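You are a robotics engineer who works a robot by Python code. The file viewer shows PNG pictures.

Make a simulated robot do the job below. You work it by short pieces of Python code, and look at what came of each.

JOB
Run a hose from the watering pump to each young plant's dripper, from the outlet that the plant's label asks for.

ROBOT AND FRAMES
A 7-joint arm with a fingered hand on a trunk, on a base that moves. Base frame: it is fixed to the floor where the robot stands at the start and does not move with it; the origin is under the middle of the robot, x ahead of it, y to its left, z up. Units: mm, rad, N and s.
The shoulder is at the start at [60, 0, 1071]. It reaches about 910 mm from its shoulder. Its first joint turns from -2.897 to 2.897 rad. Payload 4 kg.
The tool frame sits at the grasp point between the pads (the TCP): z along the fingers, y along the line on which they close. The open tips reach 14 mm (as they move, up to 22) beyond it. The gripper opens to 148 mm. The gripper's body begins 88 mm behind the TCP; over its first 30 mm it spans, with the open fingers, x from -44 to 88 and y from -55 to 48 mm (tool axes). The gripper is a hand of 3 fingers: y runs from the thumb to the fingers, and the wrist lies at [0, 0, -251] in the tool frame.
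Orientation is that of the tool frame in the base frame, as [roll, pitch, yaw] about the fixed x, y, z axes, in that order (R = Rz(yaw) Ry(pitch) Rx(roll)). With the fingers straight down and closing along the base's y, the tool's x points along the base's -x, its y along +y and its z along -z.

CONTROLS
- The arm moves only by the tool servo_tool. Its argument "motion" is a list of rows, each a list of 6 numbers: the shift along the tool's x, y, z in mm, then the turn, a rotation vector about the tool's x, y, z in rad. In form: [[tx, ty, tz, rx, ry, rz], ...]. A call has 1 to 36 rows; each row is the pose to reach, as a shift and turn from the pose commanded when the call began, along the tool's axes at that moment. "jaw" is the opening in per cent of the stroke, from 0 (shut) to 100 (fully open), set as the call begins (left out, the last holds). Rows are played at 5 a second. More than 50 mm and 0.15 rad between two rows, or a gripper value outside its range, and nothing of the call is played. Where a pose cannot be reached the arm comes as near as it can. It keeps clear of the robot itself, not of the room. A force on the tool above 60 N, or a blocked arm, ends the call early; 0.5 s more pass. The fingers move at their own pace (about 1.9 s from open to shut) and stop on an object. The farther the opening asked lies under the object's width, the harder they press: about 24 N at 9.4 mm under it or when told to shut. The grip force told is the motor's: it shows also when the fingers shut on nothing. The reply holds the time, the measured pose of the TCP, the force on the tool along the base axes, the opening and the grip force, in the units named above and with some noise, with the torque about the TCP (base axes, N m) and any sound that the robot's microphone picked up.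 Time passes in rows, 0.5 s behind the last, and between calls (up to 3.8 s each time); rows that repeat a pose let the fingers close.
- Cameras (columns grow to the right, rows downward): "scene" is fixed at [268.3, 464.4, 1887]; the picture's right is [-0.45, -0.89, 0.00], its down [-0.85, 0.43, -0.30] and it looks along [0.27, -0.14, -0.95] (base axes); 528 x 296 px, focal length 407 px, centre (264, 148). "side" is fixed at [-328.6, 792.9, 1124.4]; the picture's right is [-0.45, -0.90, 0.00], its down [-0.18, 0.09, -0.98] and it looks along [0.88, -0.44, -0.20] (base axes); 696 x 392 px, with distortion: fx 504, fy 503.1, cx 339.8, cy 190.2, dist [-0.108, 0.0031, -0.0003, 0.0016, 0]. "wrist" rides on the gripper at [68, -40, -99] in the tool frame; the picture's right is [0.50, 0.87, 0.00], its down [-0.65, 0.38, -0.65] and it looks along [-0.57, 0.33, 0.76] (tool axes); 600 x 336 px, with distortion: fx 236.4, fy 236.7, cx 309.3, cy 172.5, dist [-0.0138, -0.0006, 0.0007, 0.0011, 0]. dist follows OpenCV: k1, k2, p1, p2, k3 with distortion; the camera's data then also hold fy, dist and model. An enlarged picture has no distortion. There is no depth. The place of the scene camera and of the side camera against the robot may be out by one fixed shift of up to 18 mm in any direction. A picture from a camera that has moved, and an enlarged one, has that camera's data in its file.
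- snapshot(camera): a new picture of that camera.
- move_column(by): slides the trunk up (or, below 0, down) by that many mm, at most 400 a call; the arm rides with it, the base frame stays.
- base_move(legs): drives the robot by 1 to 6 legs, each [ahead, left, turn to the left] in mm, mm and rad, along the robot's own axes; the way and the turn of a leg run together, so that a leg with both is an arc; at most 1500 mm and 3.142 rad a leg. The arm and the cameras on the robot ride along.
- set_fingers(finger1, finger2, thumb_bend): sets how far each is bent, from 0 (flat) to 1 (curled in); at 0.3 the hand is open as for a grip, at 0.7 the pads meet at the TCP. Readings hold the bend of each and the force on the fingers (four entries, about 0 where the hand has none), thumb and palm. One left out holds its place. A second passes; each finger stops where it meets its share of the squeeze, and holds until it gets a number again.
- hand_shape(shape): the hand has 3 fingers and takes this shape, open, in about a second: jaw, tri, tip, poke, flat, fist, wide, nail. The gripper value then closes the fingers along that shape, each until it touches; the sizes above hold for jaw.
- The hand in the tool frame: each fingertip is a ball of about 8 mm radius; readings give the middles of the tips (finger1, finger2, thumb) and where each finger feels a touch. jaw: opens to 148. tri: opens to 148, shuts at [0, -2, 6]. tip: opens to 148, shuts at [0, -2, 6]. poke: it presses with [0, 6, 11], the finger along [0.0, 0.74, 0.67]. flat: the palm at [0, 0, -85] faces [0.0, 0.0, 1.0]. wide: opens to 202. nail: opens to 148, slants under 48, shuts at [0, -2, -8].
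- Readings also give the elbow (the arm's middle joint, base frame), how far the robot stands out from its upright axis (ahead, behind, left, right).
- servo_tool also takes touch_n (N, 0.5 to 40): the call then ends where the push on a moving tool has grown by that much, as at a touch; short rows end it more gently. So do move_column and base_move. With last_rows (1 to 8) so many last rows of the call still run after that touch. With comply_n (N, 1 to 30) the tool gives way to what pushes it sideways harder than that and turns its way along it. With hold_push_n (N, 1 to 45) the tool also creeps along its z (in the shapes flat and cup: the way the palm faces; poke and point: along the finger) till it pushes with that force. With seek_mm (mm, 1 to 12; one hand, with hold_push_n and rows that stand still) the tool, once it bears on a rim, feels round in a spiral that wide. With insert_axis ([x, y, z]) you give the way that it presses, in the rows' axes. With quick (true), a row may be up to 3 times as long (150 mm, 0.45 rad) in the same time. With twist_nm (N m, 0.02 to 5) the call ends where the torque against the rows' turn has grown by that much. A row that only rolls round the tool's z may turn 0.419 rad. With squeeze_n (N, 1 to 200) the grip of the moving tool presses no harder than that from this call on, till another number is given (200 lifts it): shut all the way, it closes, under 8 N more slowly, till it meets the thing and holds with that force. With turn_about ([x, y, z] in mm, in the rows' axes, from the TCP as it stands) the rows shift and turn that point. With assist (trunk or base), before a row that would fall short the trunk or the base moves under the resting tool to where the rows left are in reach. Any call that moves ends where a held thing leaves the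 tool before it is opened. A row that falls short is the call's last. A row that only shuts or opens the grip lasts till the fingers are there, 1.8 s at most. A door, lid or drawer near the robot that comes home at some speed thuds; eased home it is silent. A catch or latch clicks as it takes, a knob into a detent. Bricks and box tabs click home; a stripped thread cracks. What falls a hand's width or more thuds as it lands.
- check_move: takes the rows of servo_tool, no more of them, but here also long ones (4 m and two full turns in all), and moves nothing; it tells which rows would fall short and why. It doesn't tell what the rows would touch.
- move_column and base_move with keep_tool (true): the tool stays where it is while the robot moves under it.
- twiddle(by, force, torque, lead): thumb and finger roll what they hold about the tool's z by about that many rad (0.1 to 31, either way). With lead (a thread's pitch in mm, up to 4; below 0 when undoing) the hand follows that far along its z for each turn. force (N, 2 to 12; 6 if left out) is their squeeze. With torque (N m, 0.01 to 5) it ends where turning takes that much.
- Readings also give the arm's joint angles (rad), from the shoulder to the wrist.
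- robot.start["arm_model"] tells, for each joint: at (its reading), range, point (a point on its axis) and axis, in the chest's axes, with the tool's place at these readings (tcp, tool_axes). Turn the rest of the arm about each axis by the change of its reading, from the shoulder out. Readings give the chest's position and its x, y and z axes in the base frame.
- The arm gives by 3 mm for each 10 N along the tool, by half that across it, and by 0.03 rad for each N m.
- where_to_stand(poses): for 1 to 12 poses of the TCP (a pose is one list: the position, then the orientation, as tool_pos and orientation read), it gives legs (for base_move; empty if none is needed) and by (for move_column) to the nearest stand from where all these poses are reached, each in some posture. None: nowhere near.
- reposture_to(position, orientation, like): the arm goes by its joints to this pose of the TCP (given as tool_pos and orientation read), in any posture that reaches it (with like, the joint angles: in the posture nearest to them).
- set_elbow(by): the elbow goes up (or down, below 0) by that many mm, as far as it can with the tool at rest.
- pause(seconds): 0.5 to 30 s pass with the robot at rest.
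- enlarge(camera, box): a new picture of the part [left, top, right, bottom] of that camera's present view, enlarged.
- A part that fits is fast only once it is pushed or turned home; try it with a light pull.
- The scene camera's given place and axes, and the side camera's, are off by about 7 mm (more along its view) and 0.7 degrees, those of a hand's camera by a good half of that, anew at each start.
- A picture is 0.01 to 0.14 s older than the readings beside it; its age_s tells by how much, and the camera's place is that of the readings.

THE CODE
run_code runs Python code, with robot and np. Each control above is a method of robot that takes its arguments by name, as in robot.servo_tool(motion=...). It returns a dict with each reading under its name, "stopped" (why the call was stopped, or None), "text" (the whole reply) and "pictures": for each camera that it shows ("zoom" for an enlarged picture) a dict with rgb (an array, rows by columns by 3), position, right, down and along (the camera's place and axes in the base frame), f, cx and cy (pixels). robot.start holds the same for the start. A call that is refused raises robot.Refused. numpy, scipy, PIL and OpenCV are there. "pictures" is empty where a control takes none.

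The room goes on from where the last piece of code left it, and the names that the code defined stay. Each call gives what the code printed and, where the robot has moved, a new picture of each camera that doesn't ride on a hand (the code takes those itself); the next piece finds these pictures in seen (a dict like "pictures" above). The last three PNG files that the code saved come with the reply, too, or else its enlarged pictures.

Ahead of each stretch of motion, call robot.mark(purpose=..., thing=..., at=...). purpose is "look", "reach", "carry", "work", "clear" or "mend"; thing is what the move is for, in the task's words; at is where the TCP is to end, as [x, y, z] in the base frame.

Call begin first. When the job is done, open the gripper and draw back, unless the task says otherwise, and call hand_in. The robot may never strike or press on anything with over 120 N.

Request:
begin()

```text
The code runs in /workdir/runs/start0.
time: 0.0
tool_pos: [448.2, -118.2, 1056.3]
orientation: [-3.141, -0.001, -3.142]
contact_force: [-0.4, 0.4, -0.1]
ft_torque: [-0.02, 0.0, 0.02]
opening: 147.9
grip_force: 0.1
shape: jaw
bend: [0.3, 0.3, 0.3]
finger forces: [0.1, 0.1, 0.2, 0.1, 0.0, 0.0]
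fingertips: [[70.5, 41.0, 5.8], [-71.2, 41.5, 6.1], [0.9, -82.2, 6.3]]
joint angles: [0.283, 0.168, -0.01, 1.796, 0.002, 1.178, -1.866]
elbow: [147.2, -27.2, 1396.3]
trunk travel left (down, up): [-506.0, 84.0]
robot x, y, heading: [2.1, 0.1, 0.001]
stands out: [530.0, 285.0, 337.0, 261.0]
chest position: [0.2, 0.1, 1071.1]
chest axes: [[1.0, 0.0, 0.0], [0.0, 1.0, 0.0], [0.0, 0.0, 1.0]]
at 0 s; pictures: scene, side
```

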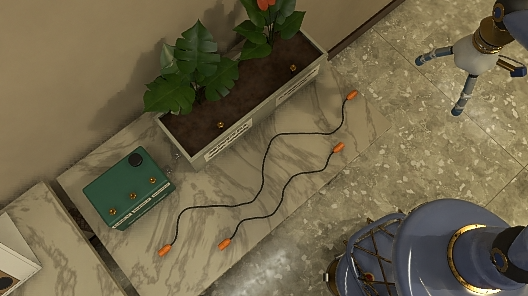

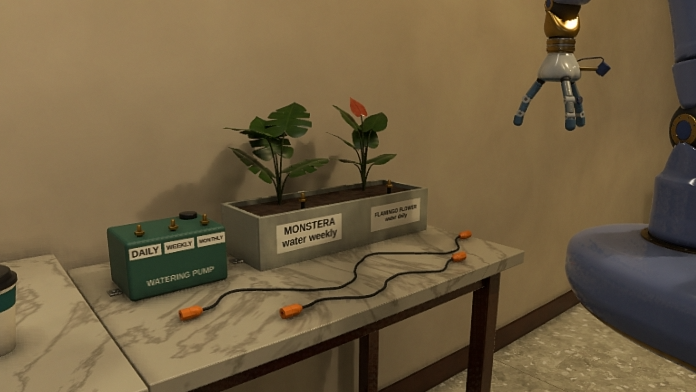

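```python
from PIL import Image
import json
print({k:(v if k!='pictures' else None) for k,v in robot.start.items()})
def save(p,name,scale=1):
    im=Image.fromarray(np.asarray(p['rgb']).astype('uint8'))
    if scale!=1: im=im.resize((int(im.width*scale),int(im.height*scale)),Image.LANCZOS)
    im.save(name)
for k,p in robot.start['pictures'].items():
    print(k,{a:b for a,b in p.items() if a!='rgb'})
z1=robot.enlarge(camera='side',box=[95,190,245,310])
z2=robot.enlarge(camera='side',box=[250,160,440,270])
z3=robot.enlarge(camera='side',box=[160,280,320,340])
for i,z in enumerate([z1,z2,z3]):
    p=z['pictures']['zoom']; print({a:b for a,b in p.items() if a!='rgb'},p['rgb'].shape); save(p,f'z{i}.png')
```

```text
{'stopped': None, 'text': 'time: 0.0\ntool_pos: [448.2, -118.2, 1056.3]\norientation: [-3.141, -0.001, -3.142]\ncontact_force: [-0.4, 0.4, -0.1]\nft_torque: [-0.02, 0.0, 0.02]\nopening: 147.9\ngrip_force: 0.1\nshape: jaw\nbend: [0.3, 0.3, 0.3]\nfinger forces: [0.1, 0.1, 0.2, 0.1, 0.0, 0.0]\nfingertips: [[70.5, 41.0, 5.8], [-71.2, 41.5, 6.1], [0.9, -82.2, 6.3]]\njoint angles: [0.283, 0.168, -0.01, 1.796, 0.002, 1.178, -1.866]\nelbow: [147.2, -27.2, 1396.3]\ntrunk travel left (down, up): [-506.0, 84.0]\nrobot x, y, heading: [2.1, 0.1, 0.001]\nstands out: [530.0, 285.0, 337.0, 261.0]\nchest position: [0.2, 0.1, 1071.1]\nchest axes: [[1.0, 0.0, 0.0], [0.0, 1.0, 0.0], [0.0, 0.0, 1.0]]', 'time': 0.0, 'tool_pos': [448.2, -118.2, 1056.3], 'orientation': [-3.141, -0.001, -3.142], 'contact_force': [-0.4, 0.4, -0.1], 'ft_torque': [-0.02, 0.0, 0.02], 'opening': 147.9, 'grip_force': 0.1, 'shape': 'jaw', 'bend': [0.3, 0.3, 0.3], 'finger forces': [0.1, 0.1, 0.2, 0.1, 0.0, 0.0], 'fingertips': [[70.5, 41.0, 5.8], [-71.2, 41.5, 6.1], [0.9, -82.2, 6.3]], 'joint angles': [0.283,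 0.168, -0.01, 1.796, 0.002, 1.178, -1.866], 'elbow': [147.2, -27.2, 1396.3], 'trunk travel left (down, up)': [-506.0, 84.0], 'robot x, y, heading': [2.1, 0.1, 0.001], 'stands out': [530.0, 285.0, 337.0, 261.0], 'chest position': [0.2, 0.1, 1071.1], 'chest axes': [[1.0, 0.0, 0.0], [0.0, 1.0, 0.0], [0.0, 0.0, 1.0]], 'pictures': None, 'arm_model': {'at': [0.28344, 0.16738, -0.01134, 1.79525, 0.00192, 1.17845, -1.86663], 'range': [[-2.86234, 2.86234], [-1.46608, 2.05949], [-2.56563, 2.56563], [0.03491, 2.56563], [-2.86234, 2.86234], [-2.00713, 2.00713], [-3.00197, 3.00197]], 'point': [[60.0, 0.0, -161.7], [60.0, 0.0, 0.2], [76.1, -4.8, 99.8], [148.3, -26.2, 326.0], [253.1, -58.0, 320.2], [447.6, -117.2, 236.2], [447.6, -117.2, 166.2]], 'axis': [[0.0, 0.0, -1.0], [0.2796, 0.9601, 0.0], [0.16, -0.0466, 0.986], [0.2903, 0.9569, -0.0018], [0.8842, -0.269, -0.382], [0.2911, 0.9567, 0.0], [0.0004, -0.0001, -1.0]], 'slides': [False, False, False, False, False, False, False], 'tcp': [447.6, -117.2, -14.5], 'tool_axes': [[-1.0, -0.0005, -0.0004], [-0.0005, 1.0, -0.0001], [0.0004, -0.0001, -1.0]]}}
scene {'position': array([ 268.3,  464.4, 1887. ]), 'right': array([-0.4526, -0.8917,  0.    ]), 'down': array([-0.85  ,  0.4314, -0.3021]), 'along': array([ 0.2694, -0.1367, -0.9533]), 'f': 406.6, 'cx': 264.0, 'cy': 148.0, 'age_s': 0.126}
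wrist {'position': array([ 379.9, -156.2, 1155.8]), 'right': array([-5.003e-01,  8.659e-01,  6.000e-04]), 'down': array([0.6555, 0.3782, 0.6536]), 'along': array([ 0.5657,  0.3273, -0.7568]), 'f': 236.4, 'cx': 309.3, 'cy': 172.5, 'fy': 236.7, 'dist': array([-0.0138, -0.0006,  0.0007,  0.0011,  0.    ]), 'model': 'radial', 'age_s': 0.129}
side {'position': array([-328.6,  792.9, 1124.4]), 'right': array([-0.4455, -0.8953,  0.    ]), 'down': array([-0.1767,  0.088 , -0.9803]), 'along': array([ 0.8776, -0.4368, -0.1974]), 'f': 504.0, 'cx': 339.8, 'cy': 190.2, 'fy': 503.1, 'dist': array([-0.108 ,  0.0031, -0.0003,  0.0016,  0.    ]), 'model': 'radial', 'age_s': 0.102}
{'position': array([-328.6,  792.9, 1124.4]), 'right': array([-0.4455, -0.8953,  0.    ]), 'down': array([-0.1767,  0.088 , -0.9803]), 'along': array([ 0.8776, -0.4368, -0.1974]), 'f': 1575.2, 'cx': 893.8, 'cy': 0.5, 'age_s': 0.102} (390, 696, 3)
{'position': array([-328.6,  792.9, 1124.4]), 'right': array([-0.4455, -0.8953,  0.    ]), 'down': array([-0.1767,  0.088 , -0.9803]), 'along': array([ 0.8776, -0.4368, -0.1974]), 'f': 1770.3, 'cx': 329.7, 'cy': 106.6, 'age_s': 0.102} (390, 696, 3)
{'position': array([-328.6,  792.9, 1124.4]), 'right': array([-0.4455, -0.8953,  0.    ]), 'down': array([-0.1767,  0.088 , -0.9803]), 'along': array([ 0.8776, -0.4368, -0.1974]), 'f': 2128.1, 'cx': 780.0, 'cy': -321.4, 'age_s': 0.102} (390, 696, 3)
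at 0 s; pictures: z0.png, z1.png, z2.png
```

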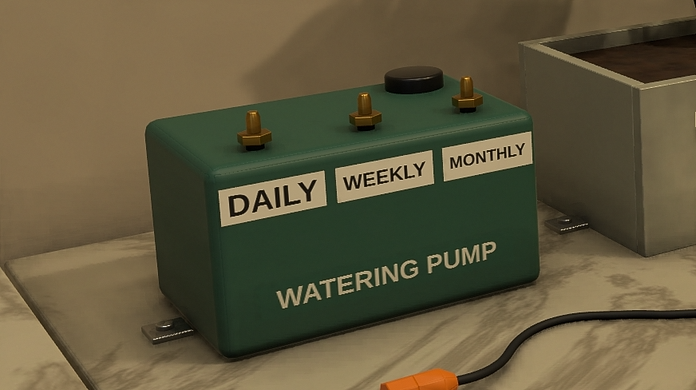

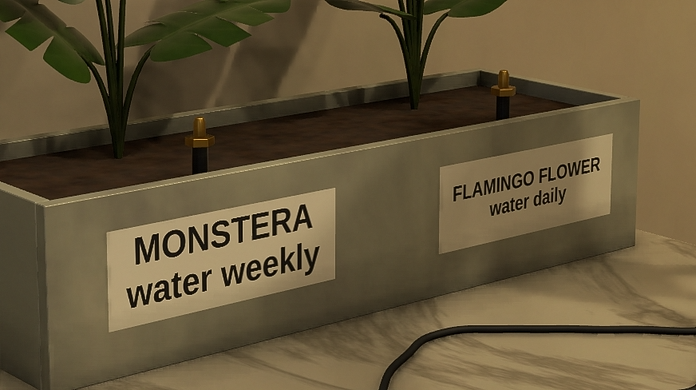

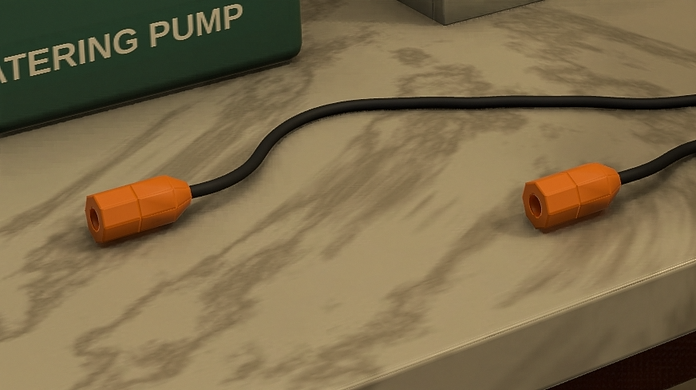

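```python
Z={}
def zoom(cam,box,name):
    p=robot.enlarge(camera=cam,box=box)['pictures']['zoom']; Z[name]=p; save(p,name+'.png'); print(name,p['rgb'].shape,p['f'],p['cx'],p['cy']); return p
zoom('scene',[80,140,190,235],'sc_pump')
zoom('scene',[185,50,325,165],'sc_planter')
zoom('scene',[145,205,255,270],'sc_left')
```

```text
sc_pump (296, 528, 3) 1267.0 665.9 24.9
sc_planter (296, 528, 3) 1046.6 287.2 252.2
sc_left (296, 528, 3) 1851.7 555.4 -259.6
at 0 s; pictures: sc_pump.png, sc_planter.png, sc_left.png
```

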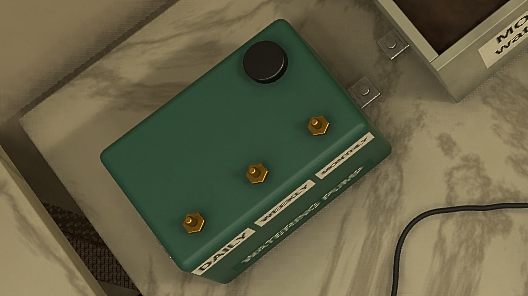

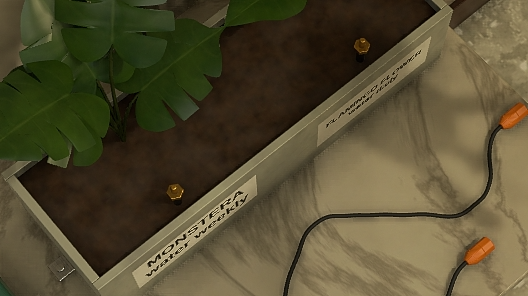

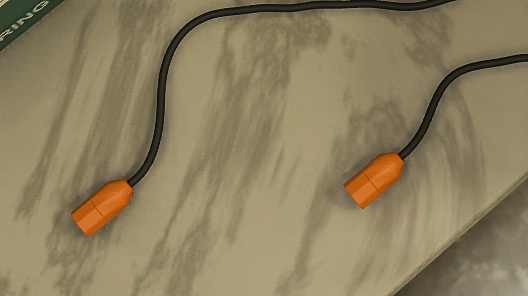

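```python
zoom('scene',[290,80,400,165],'sc_right')
zoom('side',[410,220,510,276],'si_right')
save(robot.start['pictures']['wrist'],'w0.png',2)
```

```text
sc_right (296, 528, 3) 1416.0 -18.1 236.8
si_right (390, 696, 3) 3425.4 -477.8 -203.5
at 0 s; pictures: sc_right.png, si_right.png, w0.png
```

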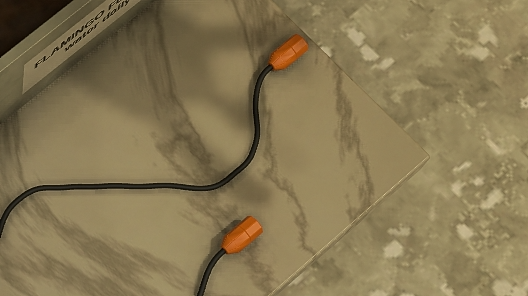

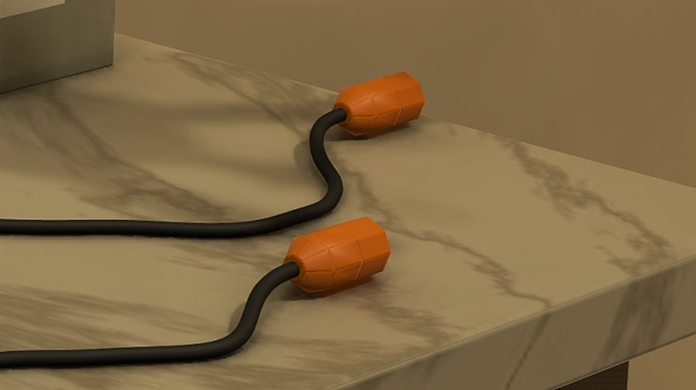

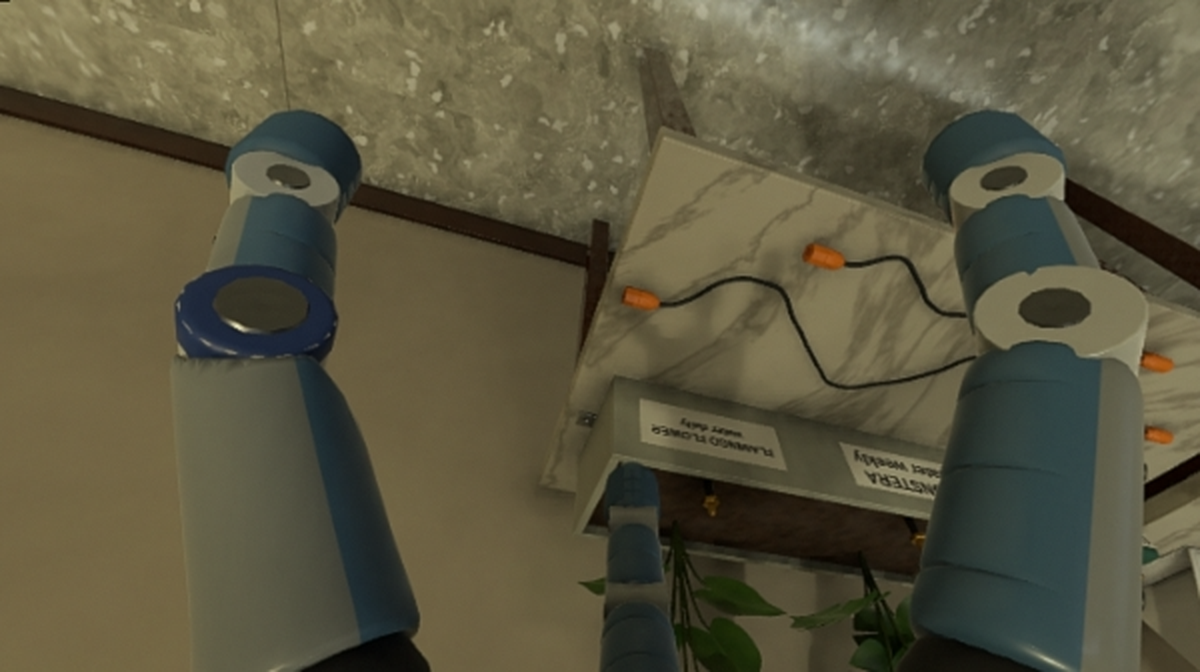

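```python
import cv2
from scipy.spatial.transform import Rotation as Rot
def ray(p,u,v):
    if 'dist' in p and p.get('dist') is not None:
        K=np.array([[p['f'],0,p['cx']],[0,p.get('fy',p['f']),p['cy']],[0,0,1]])
        x,y=cv2.undistortPoints(np.array([[[u,v]]],float),K,np.array(p['dist'],float))[0,0]
    else:
        x=(u-p['cx'])/p['f']; y=(v-p['cy'])/p.get('fy',p['f'])
    d=x*np.array(p['right'])+y*np.array(p['down'])+np.array(p['along'])
    return np.array(p['position'],float),d/np.linalg.norm(d)
def tri(*obs):
    A=np.zeros((3,3));b=np.zeros(3);rs=[ray(*o) for o in obs]
    for o,d in rs:
        M=np.eye(3)-np.outer(d,d);A+=M;b+=M@o
    X=np.linalg.solve(A,b)
    return X,[round(float(np.linalg.norm(np.cross(X-o,d))),1) for o,d in rs]
def proj(p,X):
    X=np.array(X,float)-p['position'];c=np.array([X@p['right'],X@p['down'],X@p['along']])
    x,y=c[0]/c[2],c[1]/c[2]
    if p.get('dist') is not None:
        k1,k2,p1,p2,k3=p['dist'];r2=x*x+y*y;s=1+k1*r2+k2*r2*r2+k3*r2**3
        x,y=x*s+2*p1*x*y+p2*(r2+2*x*x),y*s+p1*(r2+2*y*y)+2*p2*x*y
    return np.array([p['f']*x+p['cx'],p.get('fy',p['f'])*y+p['cy']])
def onz(p,u,v,z):
    o,d=ray(p,u,v);return o+d*(z-o[2])/d[2]
np.set_printoptions(precision=1,suppress=True)
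S1=z1['pictures']['zoom'];S2=z2['pictures']['zoom'];S3=z3['pictures']['zoom']
W0=robot.start['pictures']['wrist']
pts={
'daily_tip':[(S1,253,112),(Z['sc_pump'],188,218)],
'weekly_tip':[(S1,364,94),(Z['sc_pump'],253,170)],
'monthly_tip':[(S1,467,77),(Z['sc_pump'],314,122)],
'mons_tip':[(S2,199,118),(Z['sc_planter'],174,188)],
'flam_tip':[(S2,504,70),(Z['sc_planter'],363,42)],
'long_L_mouth':[(S3,94,220),(Z['sc_left'],80,224)],
'long_L_tail':[(S3,190,191),(Z['sc_left'],130,184)],
'short_L_mouth':[(S3,533,206),(Z['sc_left'],353,196)],
'short_L_tail':[(S3,620,178),(Z['sc_left'],401,156)],
'long_R_tail':[(Z['si_right'],343,115),(Z['sc_right'],272,66)],
'short_R_tail':[(Z['si_right'],295,268),(Z['sc_right'],224,250)],
'table_corner':[(robot.start['pictures']['side'],524,250),(Z['sc_right'],429,156)],
}
P={}
for k,o in pts.items():
    P[k],e=tri(*o);print(k,P[k],e,'wrist px',proj(W0,P[k])*2)
```

```text
daily_tip [578.3 732.1 892. ] [3.4, 3.4] wrist px [1135.2  571.9]
weekly_tip [590.8 672.1 892.4] [3.0, 3.0] wrist px [1101.7  566.1]
monthly_tip [604.6 612.4 893. ] [1.4, 1.4] wrist px [1065.6  560.6]
mons_tip [657.4 393.  903.7] [1.3, 1.3] wrist px [918.6 545.7]
flam_tip [714.2 143.  904.2] [5.1, 5.1] wrist px [709.4 511.3]
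long_L_mouth [446.4 689.7 768.6] [3.4, 3.4] wrist px [1154.   430.1]
long_L_tail [453.9 653.7 769.8] [2.6, 2.6] wrist px [1135.1  425.2]
short_L_mouth [388.6 539.  767.2] [1.8, 1.8] wrist px [1147.   358.4]
short_L_tail [395.8 502.2 768.3] [0.1, 0.1] wrist px [1124.8  351. ]
long_R_tail [605.2   5.5 767.9] [6.7, 6.7] wrist px [645.6 300.4]
short_R_tail [480.6 126.2 767.9] [5.4, 5.4] wrist px [825.2 259.1]
table_corner [474.1 -76.1 758.5] [8.1, 8.1] wrist px [646. 137.]
at 0 s; pictures: none, as the robot has not moved
```

```python
zoom('side',[165,295,225,329],'si_LL')
zoom('side',[150,205,210,239],'si_week')
zoom('side',[470,40,650,141],'si_hand')
```

```text
si_LL (390, 696, 3) 5422.1 1936.2 -1142.2
si_week (390, 696, 3) 5612.9 2153.7 -166.0
si_hand (390, 696, 3) 1789.4 -465.5 564.8
at 0 s; pictures: si_LL.png, si_week.png, si_hand.png
```

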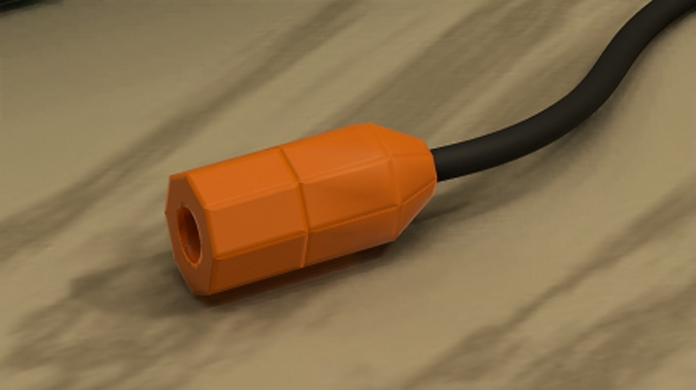

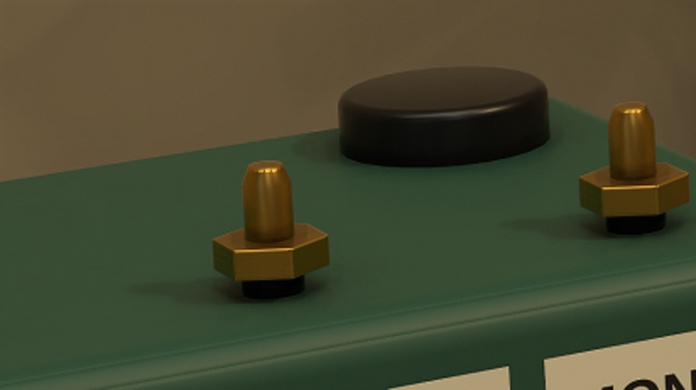

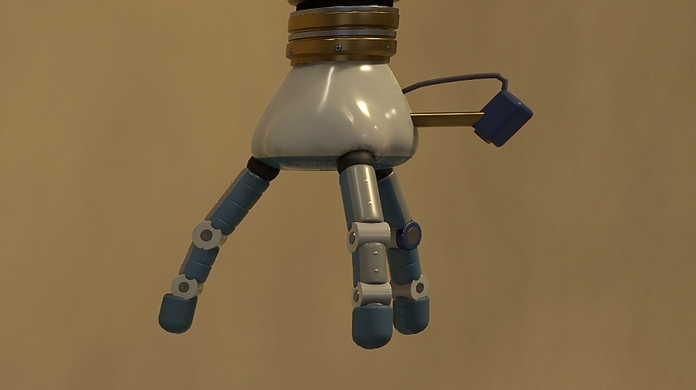

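```python
zoom('side',[262,295,322,329],'si_SL')
zoom('side',[273,182,333,216],'si_mons')
zoom('scene',[400,10,528,125],'sc_hand')
```

```text
si_SL (390, 696, 3) 5576.2 882.8 -1167.6
si_mons (390, 696, 3) 5754.7 769.1 93.4
sc_hand (296, 528, 3) 1046.6 -151.5 355.2
at 0 s; pictures: si_SL.png, si_mons.png, sc_hand.png
```

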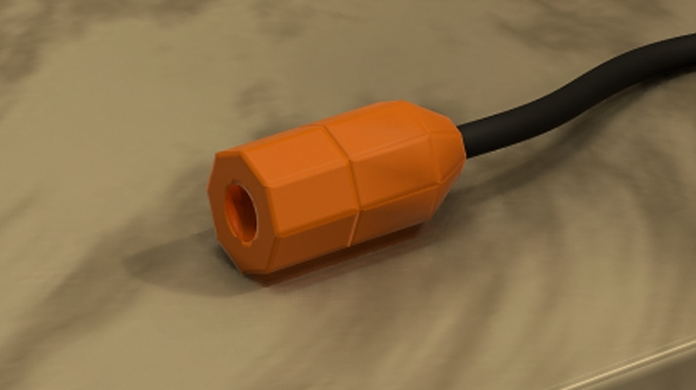

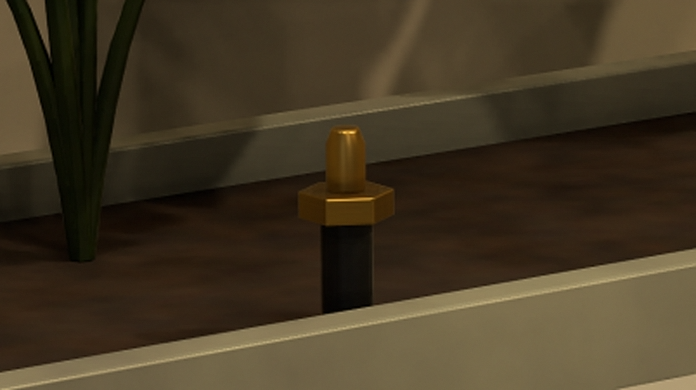

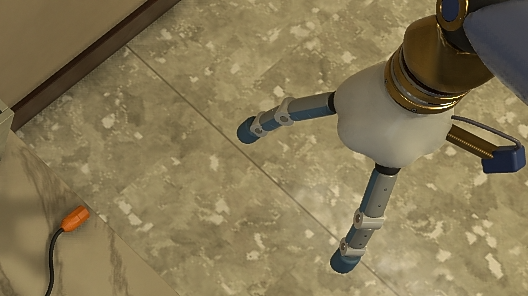

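```python
def Rof(r): return Rot.from_euler('xyz',r['orientation']).as_matrix()
R0=Rof(robot.start);p0=np.array(robot.start['tool_pos'])
tips=np.array(robot.start['fingertips'])
for t in tips:
    X=p0+R0@t; print(X,'side',proj(Z['si_hand'],X),'scene',proj(Z['sc_hand'],X),'wrist',proj(W0,X)*2)
# finger2 joints in its plane
rad=R0@np.array([-.866,.5,0]); n=np.cross(rad,[0,0,1])
js=[]
for uv in [(262,168),(207,234),(184,287),(177,318),(175,333)]:
    o,d=ray(Z['si_hand'],*uv); X=o+d*((p0-o)@n)/(d@n); js.append([(X-p0)@rad,-(X-p0)[2]])
js=np.array(js);print(js,np.linalg.norm(np.diff(js,axis=0),axis=1))
# hose lengths
sc=robot.start['pictures']['scene']
L=[(170,246),(176,237),(177,222),(183,210),(200,206),(225,206),(245,204),(257,197),(263,183),(263,165),(268,147),(277,135),(295,133),(315,133),(330,134),(340,126),(343,113),(346,99)]
Sx=[(230,239),(236,231),(241,221),(255,218),(270,216),(280,206),(283,190),(292,177),(305,173),(320,170),(328,162),(334,151)]
for h in (L,Sx):
    q=np.array([onz(sc,u,v,763) for u,v in h]);print(np.linalg.norm(np.diff(q,axis=0),axis=1).sum());print(q[:,:2].round())
z=zoom('scene',[318,135,358,160],'sc_SR');z=zoom('scene',[332,83,372,108],'sc_LR')
w=robot.enlarge(camera='wrist',box=[260,55,500,290])['pictures']['zoom'];Z['w0z']=w;save(w,'w0z.png',2);print(w['rgb'].shape,w['f'])
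```

```text
[ 377.7  -77.2 1050.5] side [353.5 337.3] scene [352.  269.3] wrist [931.5 163.4]
[ 519.4  -76.7 1050.1] side [164.3 323.5] scene [259.5 139. ] wrist [616.  479.1]
[ 447.3 -200.4 1050. ] side [395.8 324.6] scene [420.2 147.4] wrist [294.1 157. ]
[[ 30.5 -89.9]
 [ 60.1 -50.1]
 [ 71.8 -17.1]
 [ 74.8   2.4]
 [ 75.3  11.9]] [49.6 35.  19.7  9.5]
798.3540922428186
[[454. 654.]
 [468. 631.]
 [504. 612.]
 [527. 584.]
 [516. 538.]
 [484. 476.]
 [464. 424.]
 [467. 386.]
 [495. 353.]
 [542. 329.]
 [583. 291.]
 [604. 251.]
 [586. 201.]
 [559. 149.]
 [537. 111.]
 [545.  72.]
 [577.  44.]
 [612.  13.]]
422.9418310601018
[[397. 502.]
 [409. 479.]
 [427. 455.]
 [417. 417.]
 [403. 377.]
 [415. 340.]
 [451. 312.]
 [473. 271.]
 [467. 233.]
 [455. 191.]
 [465. 159.]
 [486. 127.]]
sc_SR (296, 528, 3) 4814.5 -612.2 153.9
sc_LR (296, 528, 3) 4814.5 -777.9 769.6
(332, 600, 3) 330.4
at 0 s; pictures: sc_SR.png, sc_LR.png, w0z.png
```

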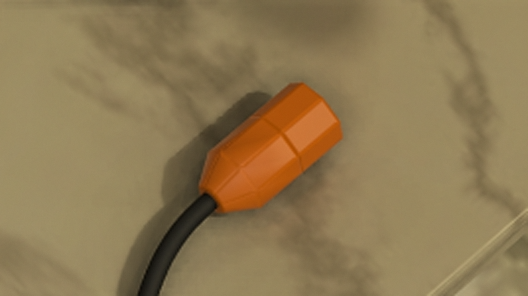

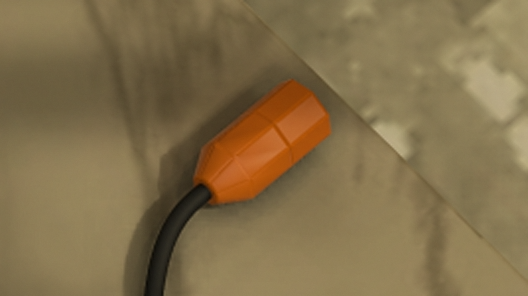

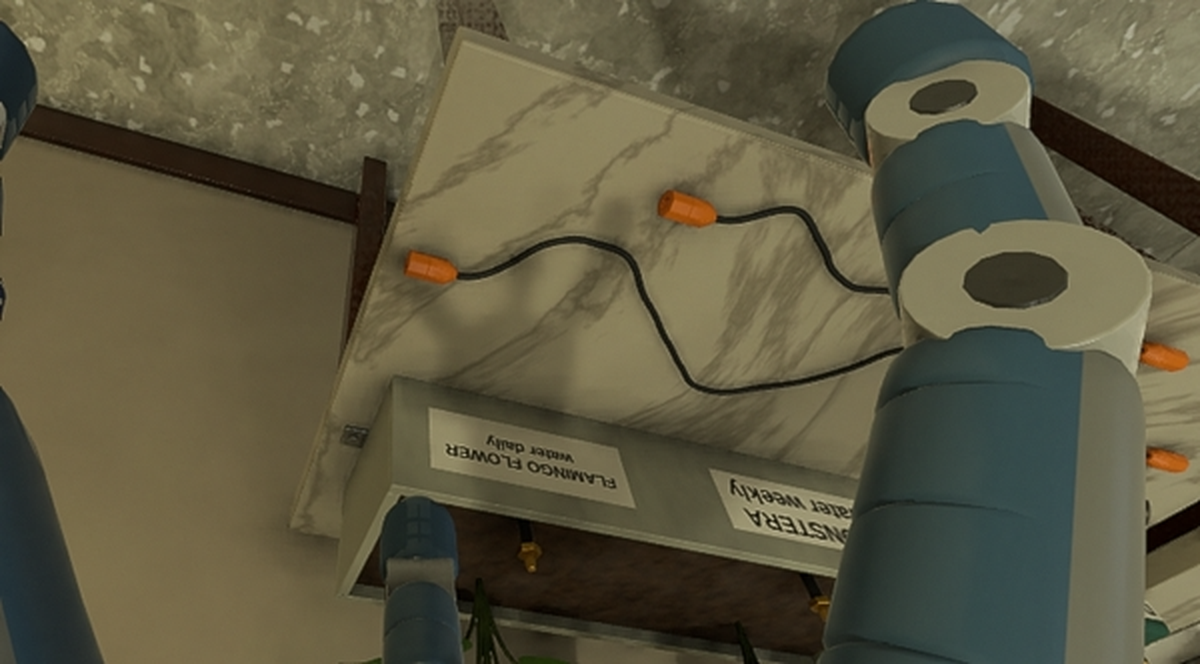

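```python
zoom('side',[210,85,430,215],'si_plants');zoom('scene',[135,0,335,125],'sc_plants')
save(Z['sc_plants'],'sc_plants.png',1.5)
zoom('side',[355,180,445,240],'si_flam')
```

```text
si_plants (390, 696, 3) 1489.3 408.1 315.2
sc_plants (296, 528, 3) 962.9 332.7 350.5
si_flam (390, 696, 3) 3250.0 -41.9 66.1
at 0 s; pictures: si_plants.png, sc_plants.png, si_flam.png
```

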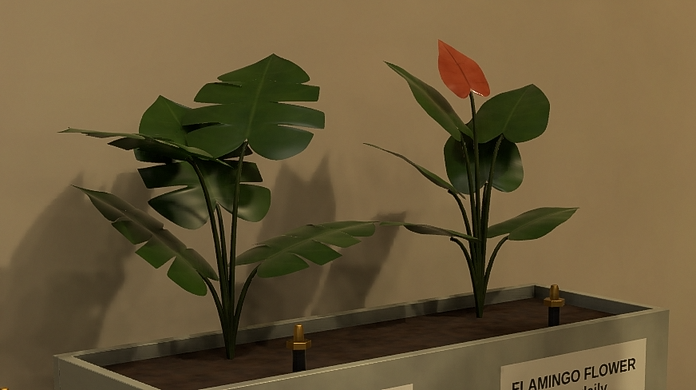

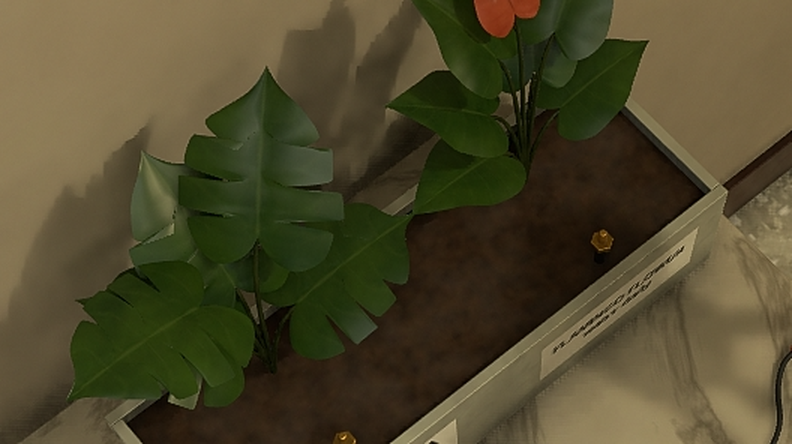

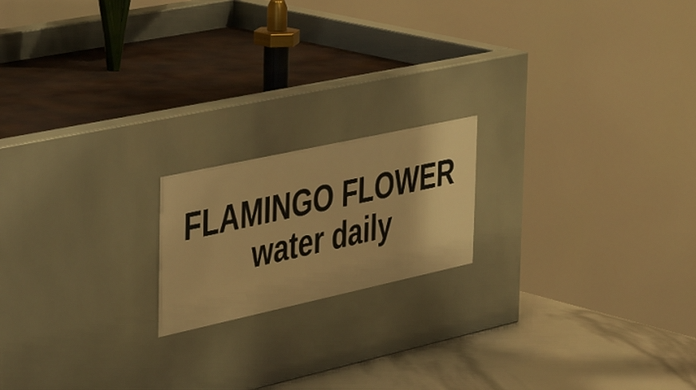

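```python
from scipy.optimize import least_squares
from scipy.spatial.transform import Slerp
from scipy.interpolate import CubicSpline, PchipInterpolator
for k,p in Z.items(): p['cam']='scene' if k.startswith('sc') else 'side' if k.startswith('si') else 'wrist'
for p in (S1,S2,S3): p['cam']='side'
for k,p in robot.start['pictures'].items(): p['cam']=k
W0['Rt']=R0;Z['w0z']['Rt']=R0;W0['pt']=p0;Z['w0z']['pt']=p0
side0=robot.start['pictures']['side']
CAL={c:np.zeros(6) for c in ('scene','side','wrist')}
def cor(p,cal=None):
    c=(cal or CAL)[p['cam']];q=dict(p)
    dp,dr=c[:3],c[3:]*1e-3
    if p['cam']=='wrist': dp=p['Rt']@dp;dr=p['Rt']@dr
    M=Rot.from_rotvec(dr).as_matrix()
    q['position']=np.array(p['position'])+dp
    for a in('right','down','along'): q[a]=M@np.array(p[a])
    return q
wz=Z['w0z'];sp=Z['sc_plants']
OBS={k:list(v) for k,v in pts.items()}
OBS['table_corner']+=[(wz,461/2,30/2)]
OBS['flam_tip']=[(S2,504,70),(Z['sc_planter'],363,42),(wz,533/2,570/2)]
OBS['long_R_tail']=[(Z['si_right'],343,115),(Z['sc_LR'],207,192),(wz,456/2,274/2)]
OBS['short_R_tail']=[(Z['si_right'],295,268),(Z['sc_SR'],212,201),(wz,716/2,217/2)]
OBS['weekly_tip']=[(Z['si_week'],266,165),(Z['sc_pump'],253,170)]
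OBS['mons_tip']=[(Z['si_mons'],345,130),(Z['sc_planter'],174,188)]
OBS['long_L_mouth']=[(Z['si_LL'],190,234),(Z['sc_left'],80,224),(wz,1147/2,457/2)][:2]
OBS['pl_FRtop']=[(Z['si_flam'],527,54),(sp,727/1.5,190/1.5),(wz,390/2,487/2)]
OBS['pl_FRbot']=[(Z['si_flam'],519,321),(wz,394/2,376/2)]
OBS['fl_TR']=[(Z['si_flam'],477,116),(sp,698/1.5,228/1.5),(wz,430/2,468/2)]
OBS['fl_BR']=[(Z['si_flam'],473,263),(sp,690/1.5,264/1.5),(wz,429/2,407/2)]
OBS['fl_TL']=[(Z['si_flam'],161,177),(sp,542/1.5,350/1.5),(wz,636/2,509/2)]
OBS['fl_BL']=[(Z['si_flam'],159,337),(sp,540/1.5,380/1.5),(wz,621/2,447/2)]
OBS['pl_FLtop']=[(S2,44,206),(Z['sc_planter'],98,289)]
KNOWN=[(p0+R0@tips[0],Z['si_hand'],372,331,2.),(p0+R0@tips[1],Z['si_hand'],177,318,2.),(p0+R0@tips[2],Z['si_hand'],411,319,2.),
       (p0+R0@tips[0],Z['sc_hand'],343,262,2.),(p0+R0@tips[1],Z['sc_hand'],249,131,2.)]
LEVEL=[('daily_tip','weekly_tip'),('weekly_tip','monthly_tip'),('mons_tip','flam_tip'),('long_R_tail','short_R_tail'),('long_R_tail','long_L_tail'),('short_L_tail','short_R_tail'),('pl_FLtop','pl_FRtop'),('table_corner','pl_FRbot')]
def bundle(verbose=True):
    global CAL,P
    ks=list(OBS)
    def un(x): return {'scene':x[0:6],'side':x[6:12],'wrist':x[12:18]},x[18:21],x[21:].reshape(-1,3)
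    def mm(p,X,u,v,cal):
        q=cor(p,cal);return (proj(q,X)-[u,v])/q['f']*((X-q['position'])@q['along'])
    def res(x,show=False):
        cal,sh,Xs=un(x);r=[];D=dict(zip(ks,Xs))
        for k in ks:
            e=[mm(p,D[k],u,v,cal) for p,u,v in OBS[k]]
            for ee,(p,u,v) in zip(e,OBS[k]):
                dep=np.linalg.norm(D[k]-p['position']); r+=list(ee/max(0.4,1.0*dep/p['f']))
            if show: print(k,D[k],[round(float(np.linalg.norm(a)),1) for a in e])
        for X,p,u,v,s in KNOWN:
            e=mm(p,X,u,v,cal);r+=list(e/s)
            if show: print('known',p['cam'],e)
        for a,b in LEVEL: r.append((D[a][2]-D[b][2])/0.7)
        for c in('scene','side'): r+=list((cal[c][:3]-sh)/6)+list(cal[c][3:]/9)
        r+=list(sh/10)+list(cal['wrist'][:3]/3.5)+list(cal['wrist'][3:]/6)
        return np.array(r)
    x0=np.r_[CAL['scene'],CAL['side'],CAL['wrist'],np.zeros(3),np.concatenate([tri(*[(cor(p),u,v) for p,u,v in OBS[k]])[0] for k in ks])]
    s=least_squares(res,x0,loss='soft_l1',f_scale=2)
    CAL,sh,Xs=un(s.x);P=dict(zip(ks,Xs))
    if verbose: res(s.x,True)
    print(CAL,sh,s.cost)
bundle()
```

```text
daily_tip [576.8 731.4 889.9] [0.3, 0.2]
weekly_tip [589.1 671.7 890.3] [0.2, 0.8]
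monthly_tip [602.4 611.9 890.4] [0.2, 0.3]
mons_tip [654.  393.4 901.4] [0.1, 0.5]
flam_tip [710.5 143.2 901.7] [0.6, 0.6, 1.0]
long_L_mouth [441.4 689.3 771.2] [0.1, 0.2]
long_L_tail [448.7 653.7 771.7] [0.2, 0.4]
short_L_mouth [382.  541.1 770.9] [0.3, 0.9]
short_L_tail [388.9 504.3 771.9] [0.3, 0.7]
long_R_tail [596.1  11.1 771.6] [0.2, 0.1, 0.9]
short_R_tail [472.3 131.5 771.9] [0.1, 0.2, 1.5]
table_corner [465.1 -70.  762. ] [1.9, 1.0, 3.3]
pl_FRtop [712.8  26.1 870.9] [0.2, 0.8, 0.9]
pl_FRbot [710.2  26.8 762.2] [0.1, 1.9]
fl_TR [703.9  55.2 850.1] [0.0, 0.6, 0.7]
fl_BR [702.3  55.6 791.4] [0.1, 0.9, 0.8]
fl_TL [667.2 217.9 850.1] [0.0, 0.3, 0.4]
fl_BL [665.6 218.6 791.2] [0.0, 0.9, 1.5]
pl_FLtop [603.1 506.7 871.1] [0.2, 0.4]
known side [-1.4  0.7]
known side [-0.3  0.3]
known side [0.4 0.9]
known scene [-0.4 -1.5]
known scene [1.2 0.8]
{'scene': array([  2. ,   2.9,   9. ,   1.1,   8.5, -12. ]), 'side': array([11.3, -7.2, -5.3, -3.1,  1.8,  3.5]), 'wrist': array([-3.2,  0.5,  8.7,  4.3,  0.7, -0.9])} [ 5.5 -1.8  1.5] 19.736459986155825
at 0 s; pictures: none, as the robot has not moved
```

```python
from scipy.spatial import ConvexHull
def omask(p):
    h=cv2.cvtColor(np.asarray(p['rgb']).astype('uint8'),cv2.COLOR_RGB2HSV)
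    m=((h[...,0]<=15)&(h[...,1]>=185)&(h[...,2]>=55)).astype('uint8')
    return cv2.morphologyEx(m,cv2.MORPH_OPEN,np.ones((3,3),'uint8'))
DIM=[10.8,30.,38.,5.]
def frame(m,roll):
    m=m/np.linalg.norm(m);ref=np.array([0,0,1.]) if abs(m[2])<.8 else np.array([1.,0,0])
    a=np.cross(m,ref);a/=np.linalg.norm(a);b=np.cross(a,m)
    return np.cos(roll)*a+np.sin(roll)*b,-np.sin(roll)*a+np.cos(roll)*b
def verts(M,m,roll,dim):
    m=m/np.linalg.norm(m);a,b=frame(m,roll);th=np.arange(8)*np.pi/4+np.pi/8
    ring=np.outer(np.cos(th),a)+np.outer(np.sin(th),b)
    return np.vstack([M+ring*dim[0],M-m*dim[1]+ring*dim[0],M-m*dim[2]+ring*dim[3]])
def projN(q,V): return np.array([proj(q,v) for v in V])
def sdist(uv,B):
    H=ConvexHull(uv);return (B@H.equations[:,:2].T+H.equations[:,2]).max(1)
def boundary(p,near,excl=None,rad=None,occl=False):
    m=omask(p);n,lab,st,cen=cv2.connectedComponentsWithStats(m)
    keep=np.zeros_like(m)
    for i in range(1,n):
        if st[i,4]>25 and np.linalg.norm(cen[i]-near)<rad: keep[lab==i]=1
    cs,_=cv2.findContours(keep,cv2.RETR_EXTERNAL,cv2.CHAIN_APPROX_NONE)
    B=np.vstack([c[:,0,:] for c in cs]).astype(float)
    return B
def fit(views,M0,m0,roll0=0,fitdim=False,show=None,zfix=None,level=False,shift=0):
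    m0=np.array(m0,float);m0/=np.linalg.norm(m0);a0,b0=frame(m0,0);Q=[cor(p) for p in views];Bs=[];Hs=[]
    for p,q in zip(views,Q):
        c=M0-m0*18;sc_=q['f']/((c-q['position'])@q['along'])
        B=boundary(p,proj(q,c),rad=30*sc_);d=sdist(B,B);B=B[d>-max(1.0,.25*sc_)]
        B=B[np.linspace(0,len(B)-1,min(len(B),120)).astype(int)];Bs.append((B,sc_))
    def un(x): 
        m=m0+a0*x[3]+b0*x[4];return M0+x[:3],m/np.linalg.norm(m),x[5],(x[6:10] if fitdim else DIM)
    def res(x):
        M,m,ro,dim=un(x);V=verts(M,m,ro,dim);r=[]
        for i,(q,(B,s)) in enumerate(zip(Q,Bs)):
            o=x[10+2*i:12+2*i] if shift else np.zeros(2)
            r+=list((sdist(projN(q,V)+o*s,B)+.5)/s)
            if shift: r+=list(o/shift)
        if zfix is not None: r.append((M[2]-zfix)*5)
        if level: r.append(m[2]*200)
        r+=list(x[:3]*.01)
        return np.array(r)
    best=None
    for ro in (roll0,roll0+.26,roll0-.26):
        s=least_squares(res,np.r_[0,0,0,0,0,ro,DIM,np.zeros(2*len(views))],loss='soft_l1',f_scale=.3)
        if best is None or s.cost<best.cost: best=s
    M,m,ro,dim=un(best.x)
    if show:
        ims=[]
        for i,(p,q,(B,s)) in enumerate(zip(views,Q,Bs)):
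            im=np.ascontiguousarray(p['rgb']).astype('uint8').copy();uv=projN(q,verts(M,m,ro,dim))+(best.x[10+2*i:12+2*i]*s if shift else 0)
            cv2.polylines(im,[uv[ConvexHull(uv).vertices].round().astype(np.int32)],True,(0,255,255),1)
            for b in B: im[int(b[1]),int(b[0])]=(255,0,255)
            ims.append(cv2.resize(im,(int(im.shape[1]*390/im.shape[0]),390)))
        Image.fromarray(np.hstack(ims)).save(show)
    print('mouth',M,'axis',np.round(m,3).tolist(),'yaw %.1f'%np.degrees(np.arctan2(m[1],m[0])),'roll %.0f'%np.degrees(ro),'dim',np.round(dim,1),'rms %.2f'%np.sqrt(np.mean(res(best.x)**2)),best.x[10:] if shift else '')
    return M,m,ro
mR=np.array([.215,-.977,0])
fit([Z['si_LL'],Z['sc_left']],P['long_L_mouth'],-mR,fitdim=True,show='f1.png',shift=1)
fit([Z['si_SL'],Z['sc_left']],P['short_L_mouth'],-mR,fitdim=True,shift=1)
fit([Z['si_right'],Z['sc_LR'],wz],P['long_R_tail']+38*mR,mR,fitdim=True,show='f2.png',shift=1)
fit([Z['si_right'],Z['sc_SR'],wz],P['short_R_tail']+38*mR,mR,fitdim=True,show='f3.png',shift=1)
```

```text
mouth [441.2 689.1 770.4] axis [-0.234, 0.972, -0.012] yaw 103.5 roll 56 dim [ 9.8 26.5 35.2  4.6] rms 0.29 [ 0.3  0.1 -0.3  0. ]
mouth [381.5 540.8 770.7] axis [-0.228, 0.974, 0.013] yaw 103.2 roll 6 dim [ 9.9 28.9 36.1  3.8] rms 0.41 [0.4 0.  0.  0.3]
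mouth [604.4 -23.4 771.5] axis [0.207, -0.978, 0.011] yaw -78.1 roll -41 dim [ 9.2 27.  35.6  4. ] rms 0.41 [ 0.2  0.2  0.1 -0.1  0.1  0.3]
mouth [481.3  96.4 771.1] axis [0.207, -0.978, 0.039] yaw -78.1 roll 17 dim [ 9.2 27.3 35.1  4.1] rms 0.51 [ 0.1 -0.1  0.5  0.7 -0.1  1. ]
at 0 s; pictures: f1.png
```

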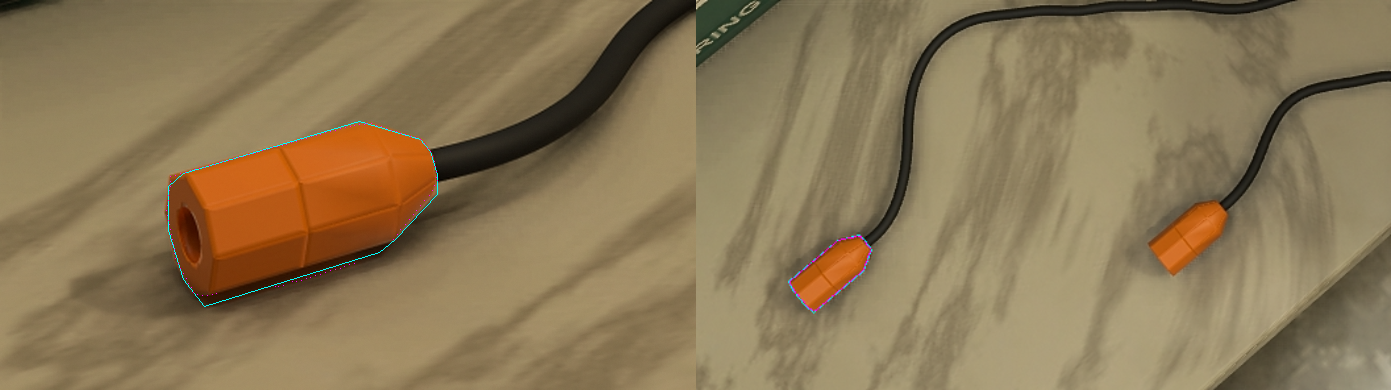

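```python
DIM=[9.6,28.,36.,4.3]
ST={'r':robot.start,'p':p0.copy(),'R':Rot.from_euler('xyz',[np.pi,0,np.pi]).as_matrix()}
def rows_for(wps,vmax=42,wmax=.13,nmin=2,ease=True):
    ps=[ST['p']]+[np.array(w[0],float) for w in wps];Rs=[ST['R']]+[w[1] for w in wps]
    seg=[max(np.linalg.norm(ps[i+1]-ps[i])/vmax,Rot.from_matrix(Rs[i].T@Rs[i+1]).magnitude()/wmax,1e-3) for i in range(len(wps))]
    t=np.r_[0,np.cumsum(seg)];fp=PchipInterpolator(t,np.array(ps)) if len(t)>2 else (lambda s:ps[0]+np.outer(np.atleast_1d(s)/t[-1],ps[1]-ps[0]))
    sl=Slerp(t,Rot.from_matrix(Rs));n=max(nmin,int(np.ceil(t[-1])))
    while True:
        v=np.ones(n)
        if ease and n>=4: v[0]=.5;v[-1]=.35;v[-2]=.75
        s=np.minimum(np.cumsum(v)/v.sum()*t[-1],t[-1]);pp=np.array(fp(s));RR=sl(s).as_matrix()
        dp=np.linalg.norm(np.diff(np.vstack([ps[0],pp]),axis=0),axis=1).max()
        Ra=[Rs[0]]+list(RR);dr=max(Rot.from_matrix(Ra[i].T@Ra[i+1]).magnitude() for i in range(n))
        if dp<=min(49,vmax*1.15) and dr<=min(.147,wmax*1.12): break
        n+=1
    return [list(Rs[0].T@(p-ps[0]))+list(Rot.from_matrix(Rs[0].T@R).as_rotvec()) for p,R in zip(pp,RR)],ps[-1],Rs[-1]
def rep(r):
    ST['r']=r
    print('t',r['time'],'stopped',r['stopped'],'pos',r['tool_pos'],'F',r['contact_force'],'T',r['ft_torque'],'open',r['opening'],'grip',r['grip_force'],'\n bend',r['bend'],'tips',r['fingertips'],'ff',r['finger forces'],'\n q',r['joint angles'],'elbow',r['elbow'])
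    known=('time','tool_pos','orientation','contact_force','ft_torque','opening','grip_force','shape','bend','finger forces','fingertips','joint angles','elbow','trunk','robot x','stands','chest')
    for l in r['text'].split('\n'):
        if not l.startswith(known): print(' >>',l)
def sync():
    ST['p']=np.array(ST['r']['tool_pos']);ST['R']=Rof(ST['r'])
def go(wps,vmax=42,wmax=.13,nmin=2,ease=True,hold=0,**kw):
    rows,pe,Re=rows_for(wps,vmax,wmax,nmin,ease);rows=[[float(a) for a in r] for r in rows+[rows[-1]]*hold]
    r=robot.servo_tool(motion=rows,**kw);rep(r)
    print(' rows',len(rows),'err',np.array(r['tool_pos'])-pe,'mrad',Rot.from_matrix(Rof(r)@Re.T).as_rotvec()*1e3)
    if r['stopped'] or 'hold_push_n' in kw or 'comply_n' in kw: sync()
    else: ST['p'],ST['R']=pe,Re
    return r
def chk(wps,**k):
    rows,_,_=rows_for(wps,**k);print(len(rows),robot.check_move(motion=[[float(a) for a in r] for r in rows])['text'])
def shot(cam,name,box=None,scale=1):
    r=robot.snapshot(camera=cam) if box is None else robot.enlarge(camera=cam,box=[int(round(b)) for b in box])
    p=r['pictures'][cam if box is None else 'zoom'];p['cam']=cam;p['Rt']=Rof(ST['r']);p['pt']=np.array(ST['r']['tool_pos']);Z[name]=p
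    if scale: save(p,name+'.png',scale)
    return p
def look(cam,X,name,w=60,scale=1):
    base=robot.start['pictures'][cam] if cam!='wrist' else shot('wrist','_w',scale=0)
    H,W=base['rgb'].shape[:2];u,v=proj(cor(base),X);h=w*H/W
    u=np.clip(u,w/2,W-w/2);v=np.clip(v,h/2,H-h/2)
    return shot(cam,name,[u-w/2,v-h/2,u+w/2,v+h/2],scale)
DN=np.array([0,0,-1.]);UP=-DN
def Rpick(m,a,sgn):
    # sgn=-1: mouth along tool -x ; +1: mouth along tool +x
    m=np.array([m[0],m[1],0.]);m/=np.linalg.norm(m)
    z=DN*np.cos(a)+m*np.sin(a);x=sgn*(m*np.cos(a)-DN*np.sin(a));return np.array([x,np.cross(z,x),z]).T
A=np.radians(20)
M1=np.array([604.4,-23.6,771.3]);m1=np.array([.21,-.978,0]);C1=M1-14.5*m1
R1=Rpick(m1,A,-1)
hov=C1-R1@np.array([0,-15,9])+UP*45
wps=[((ST['p']+hov)/2+np.array([0,0,25]),Slerp([0,1],Rot.from_matrix([ST['R'],R1]))(.58).as_matrix()),(hov,R1)]
print(hov);chk(wps)
robot.mark(purpose='reach',thing='long hose, dripper end',at=hov.tolist())
r=go(wps,jaw=45)
shot('wrist','w1',scale=2);look('side',C1+UP*35,'si_h1',120);look('scene',C1+UP*25,'sc_h1',90)
```

```text
[615.4  -3.3 824.8]
11 every row is in reach
fingertips at the last pose, as now bent (base frame): [[641.0, 70.0, 795.0], [669.0, -61.0, 843.0], [535.0, -21.0, 819.0]]
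t 2.7 stopped None pos [614.5, -1.9, 825.0] F [-0.3, 0.5, 0.2] T [-0.01, 0.02, -0.02] open 65.8 grip 0.1 
 bend [0.52, 0.52, 0.52] tips [[35.1, 20.9, 5.9], [-35.4, 20.6, 6.3], [0.6, -40.7, 6.1]] ff [0.0, 0.1, 0.1, 0.0, 0.0, 0.0] 
 q [-0.312, 0.902, -0.253, 1.438, -0.211, 0.815, 0.093] elbow [332.8, 80.2, 1249.1]
 >> joints allow a turn about the tool's z of: [3.665, -3.491]
 rows 11 err [-0.9  1.4  0.2] mrad [-2.4  2.  -2.2]
at 3 s; pictures: scene, side, w1.png, si_h1.png, sc_h1.png
```

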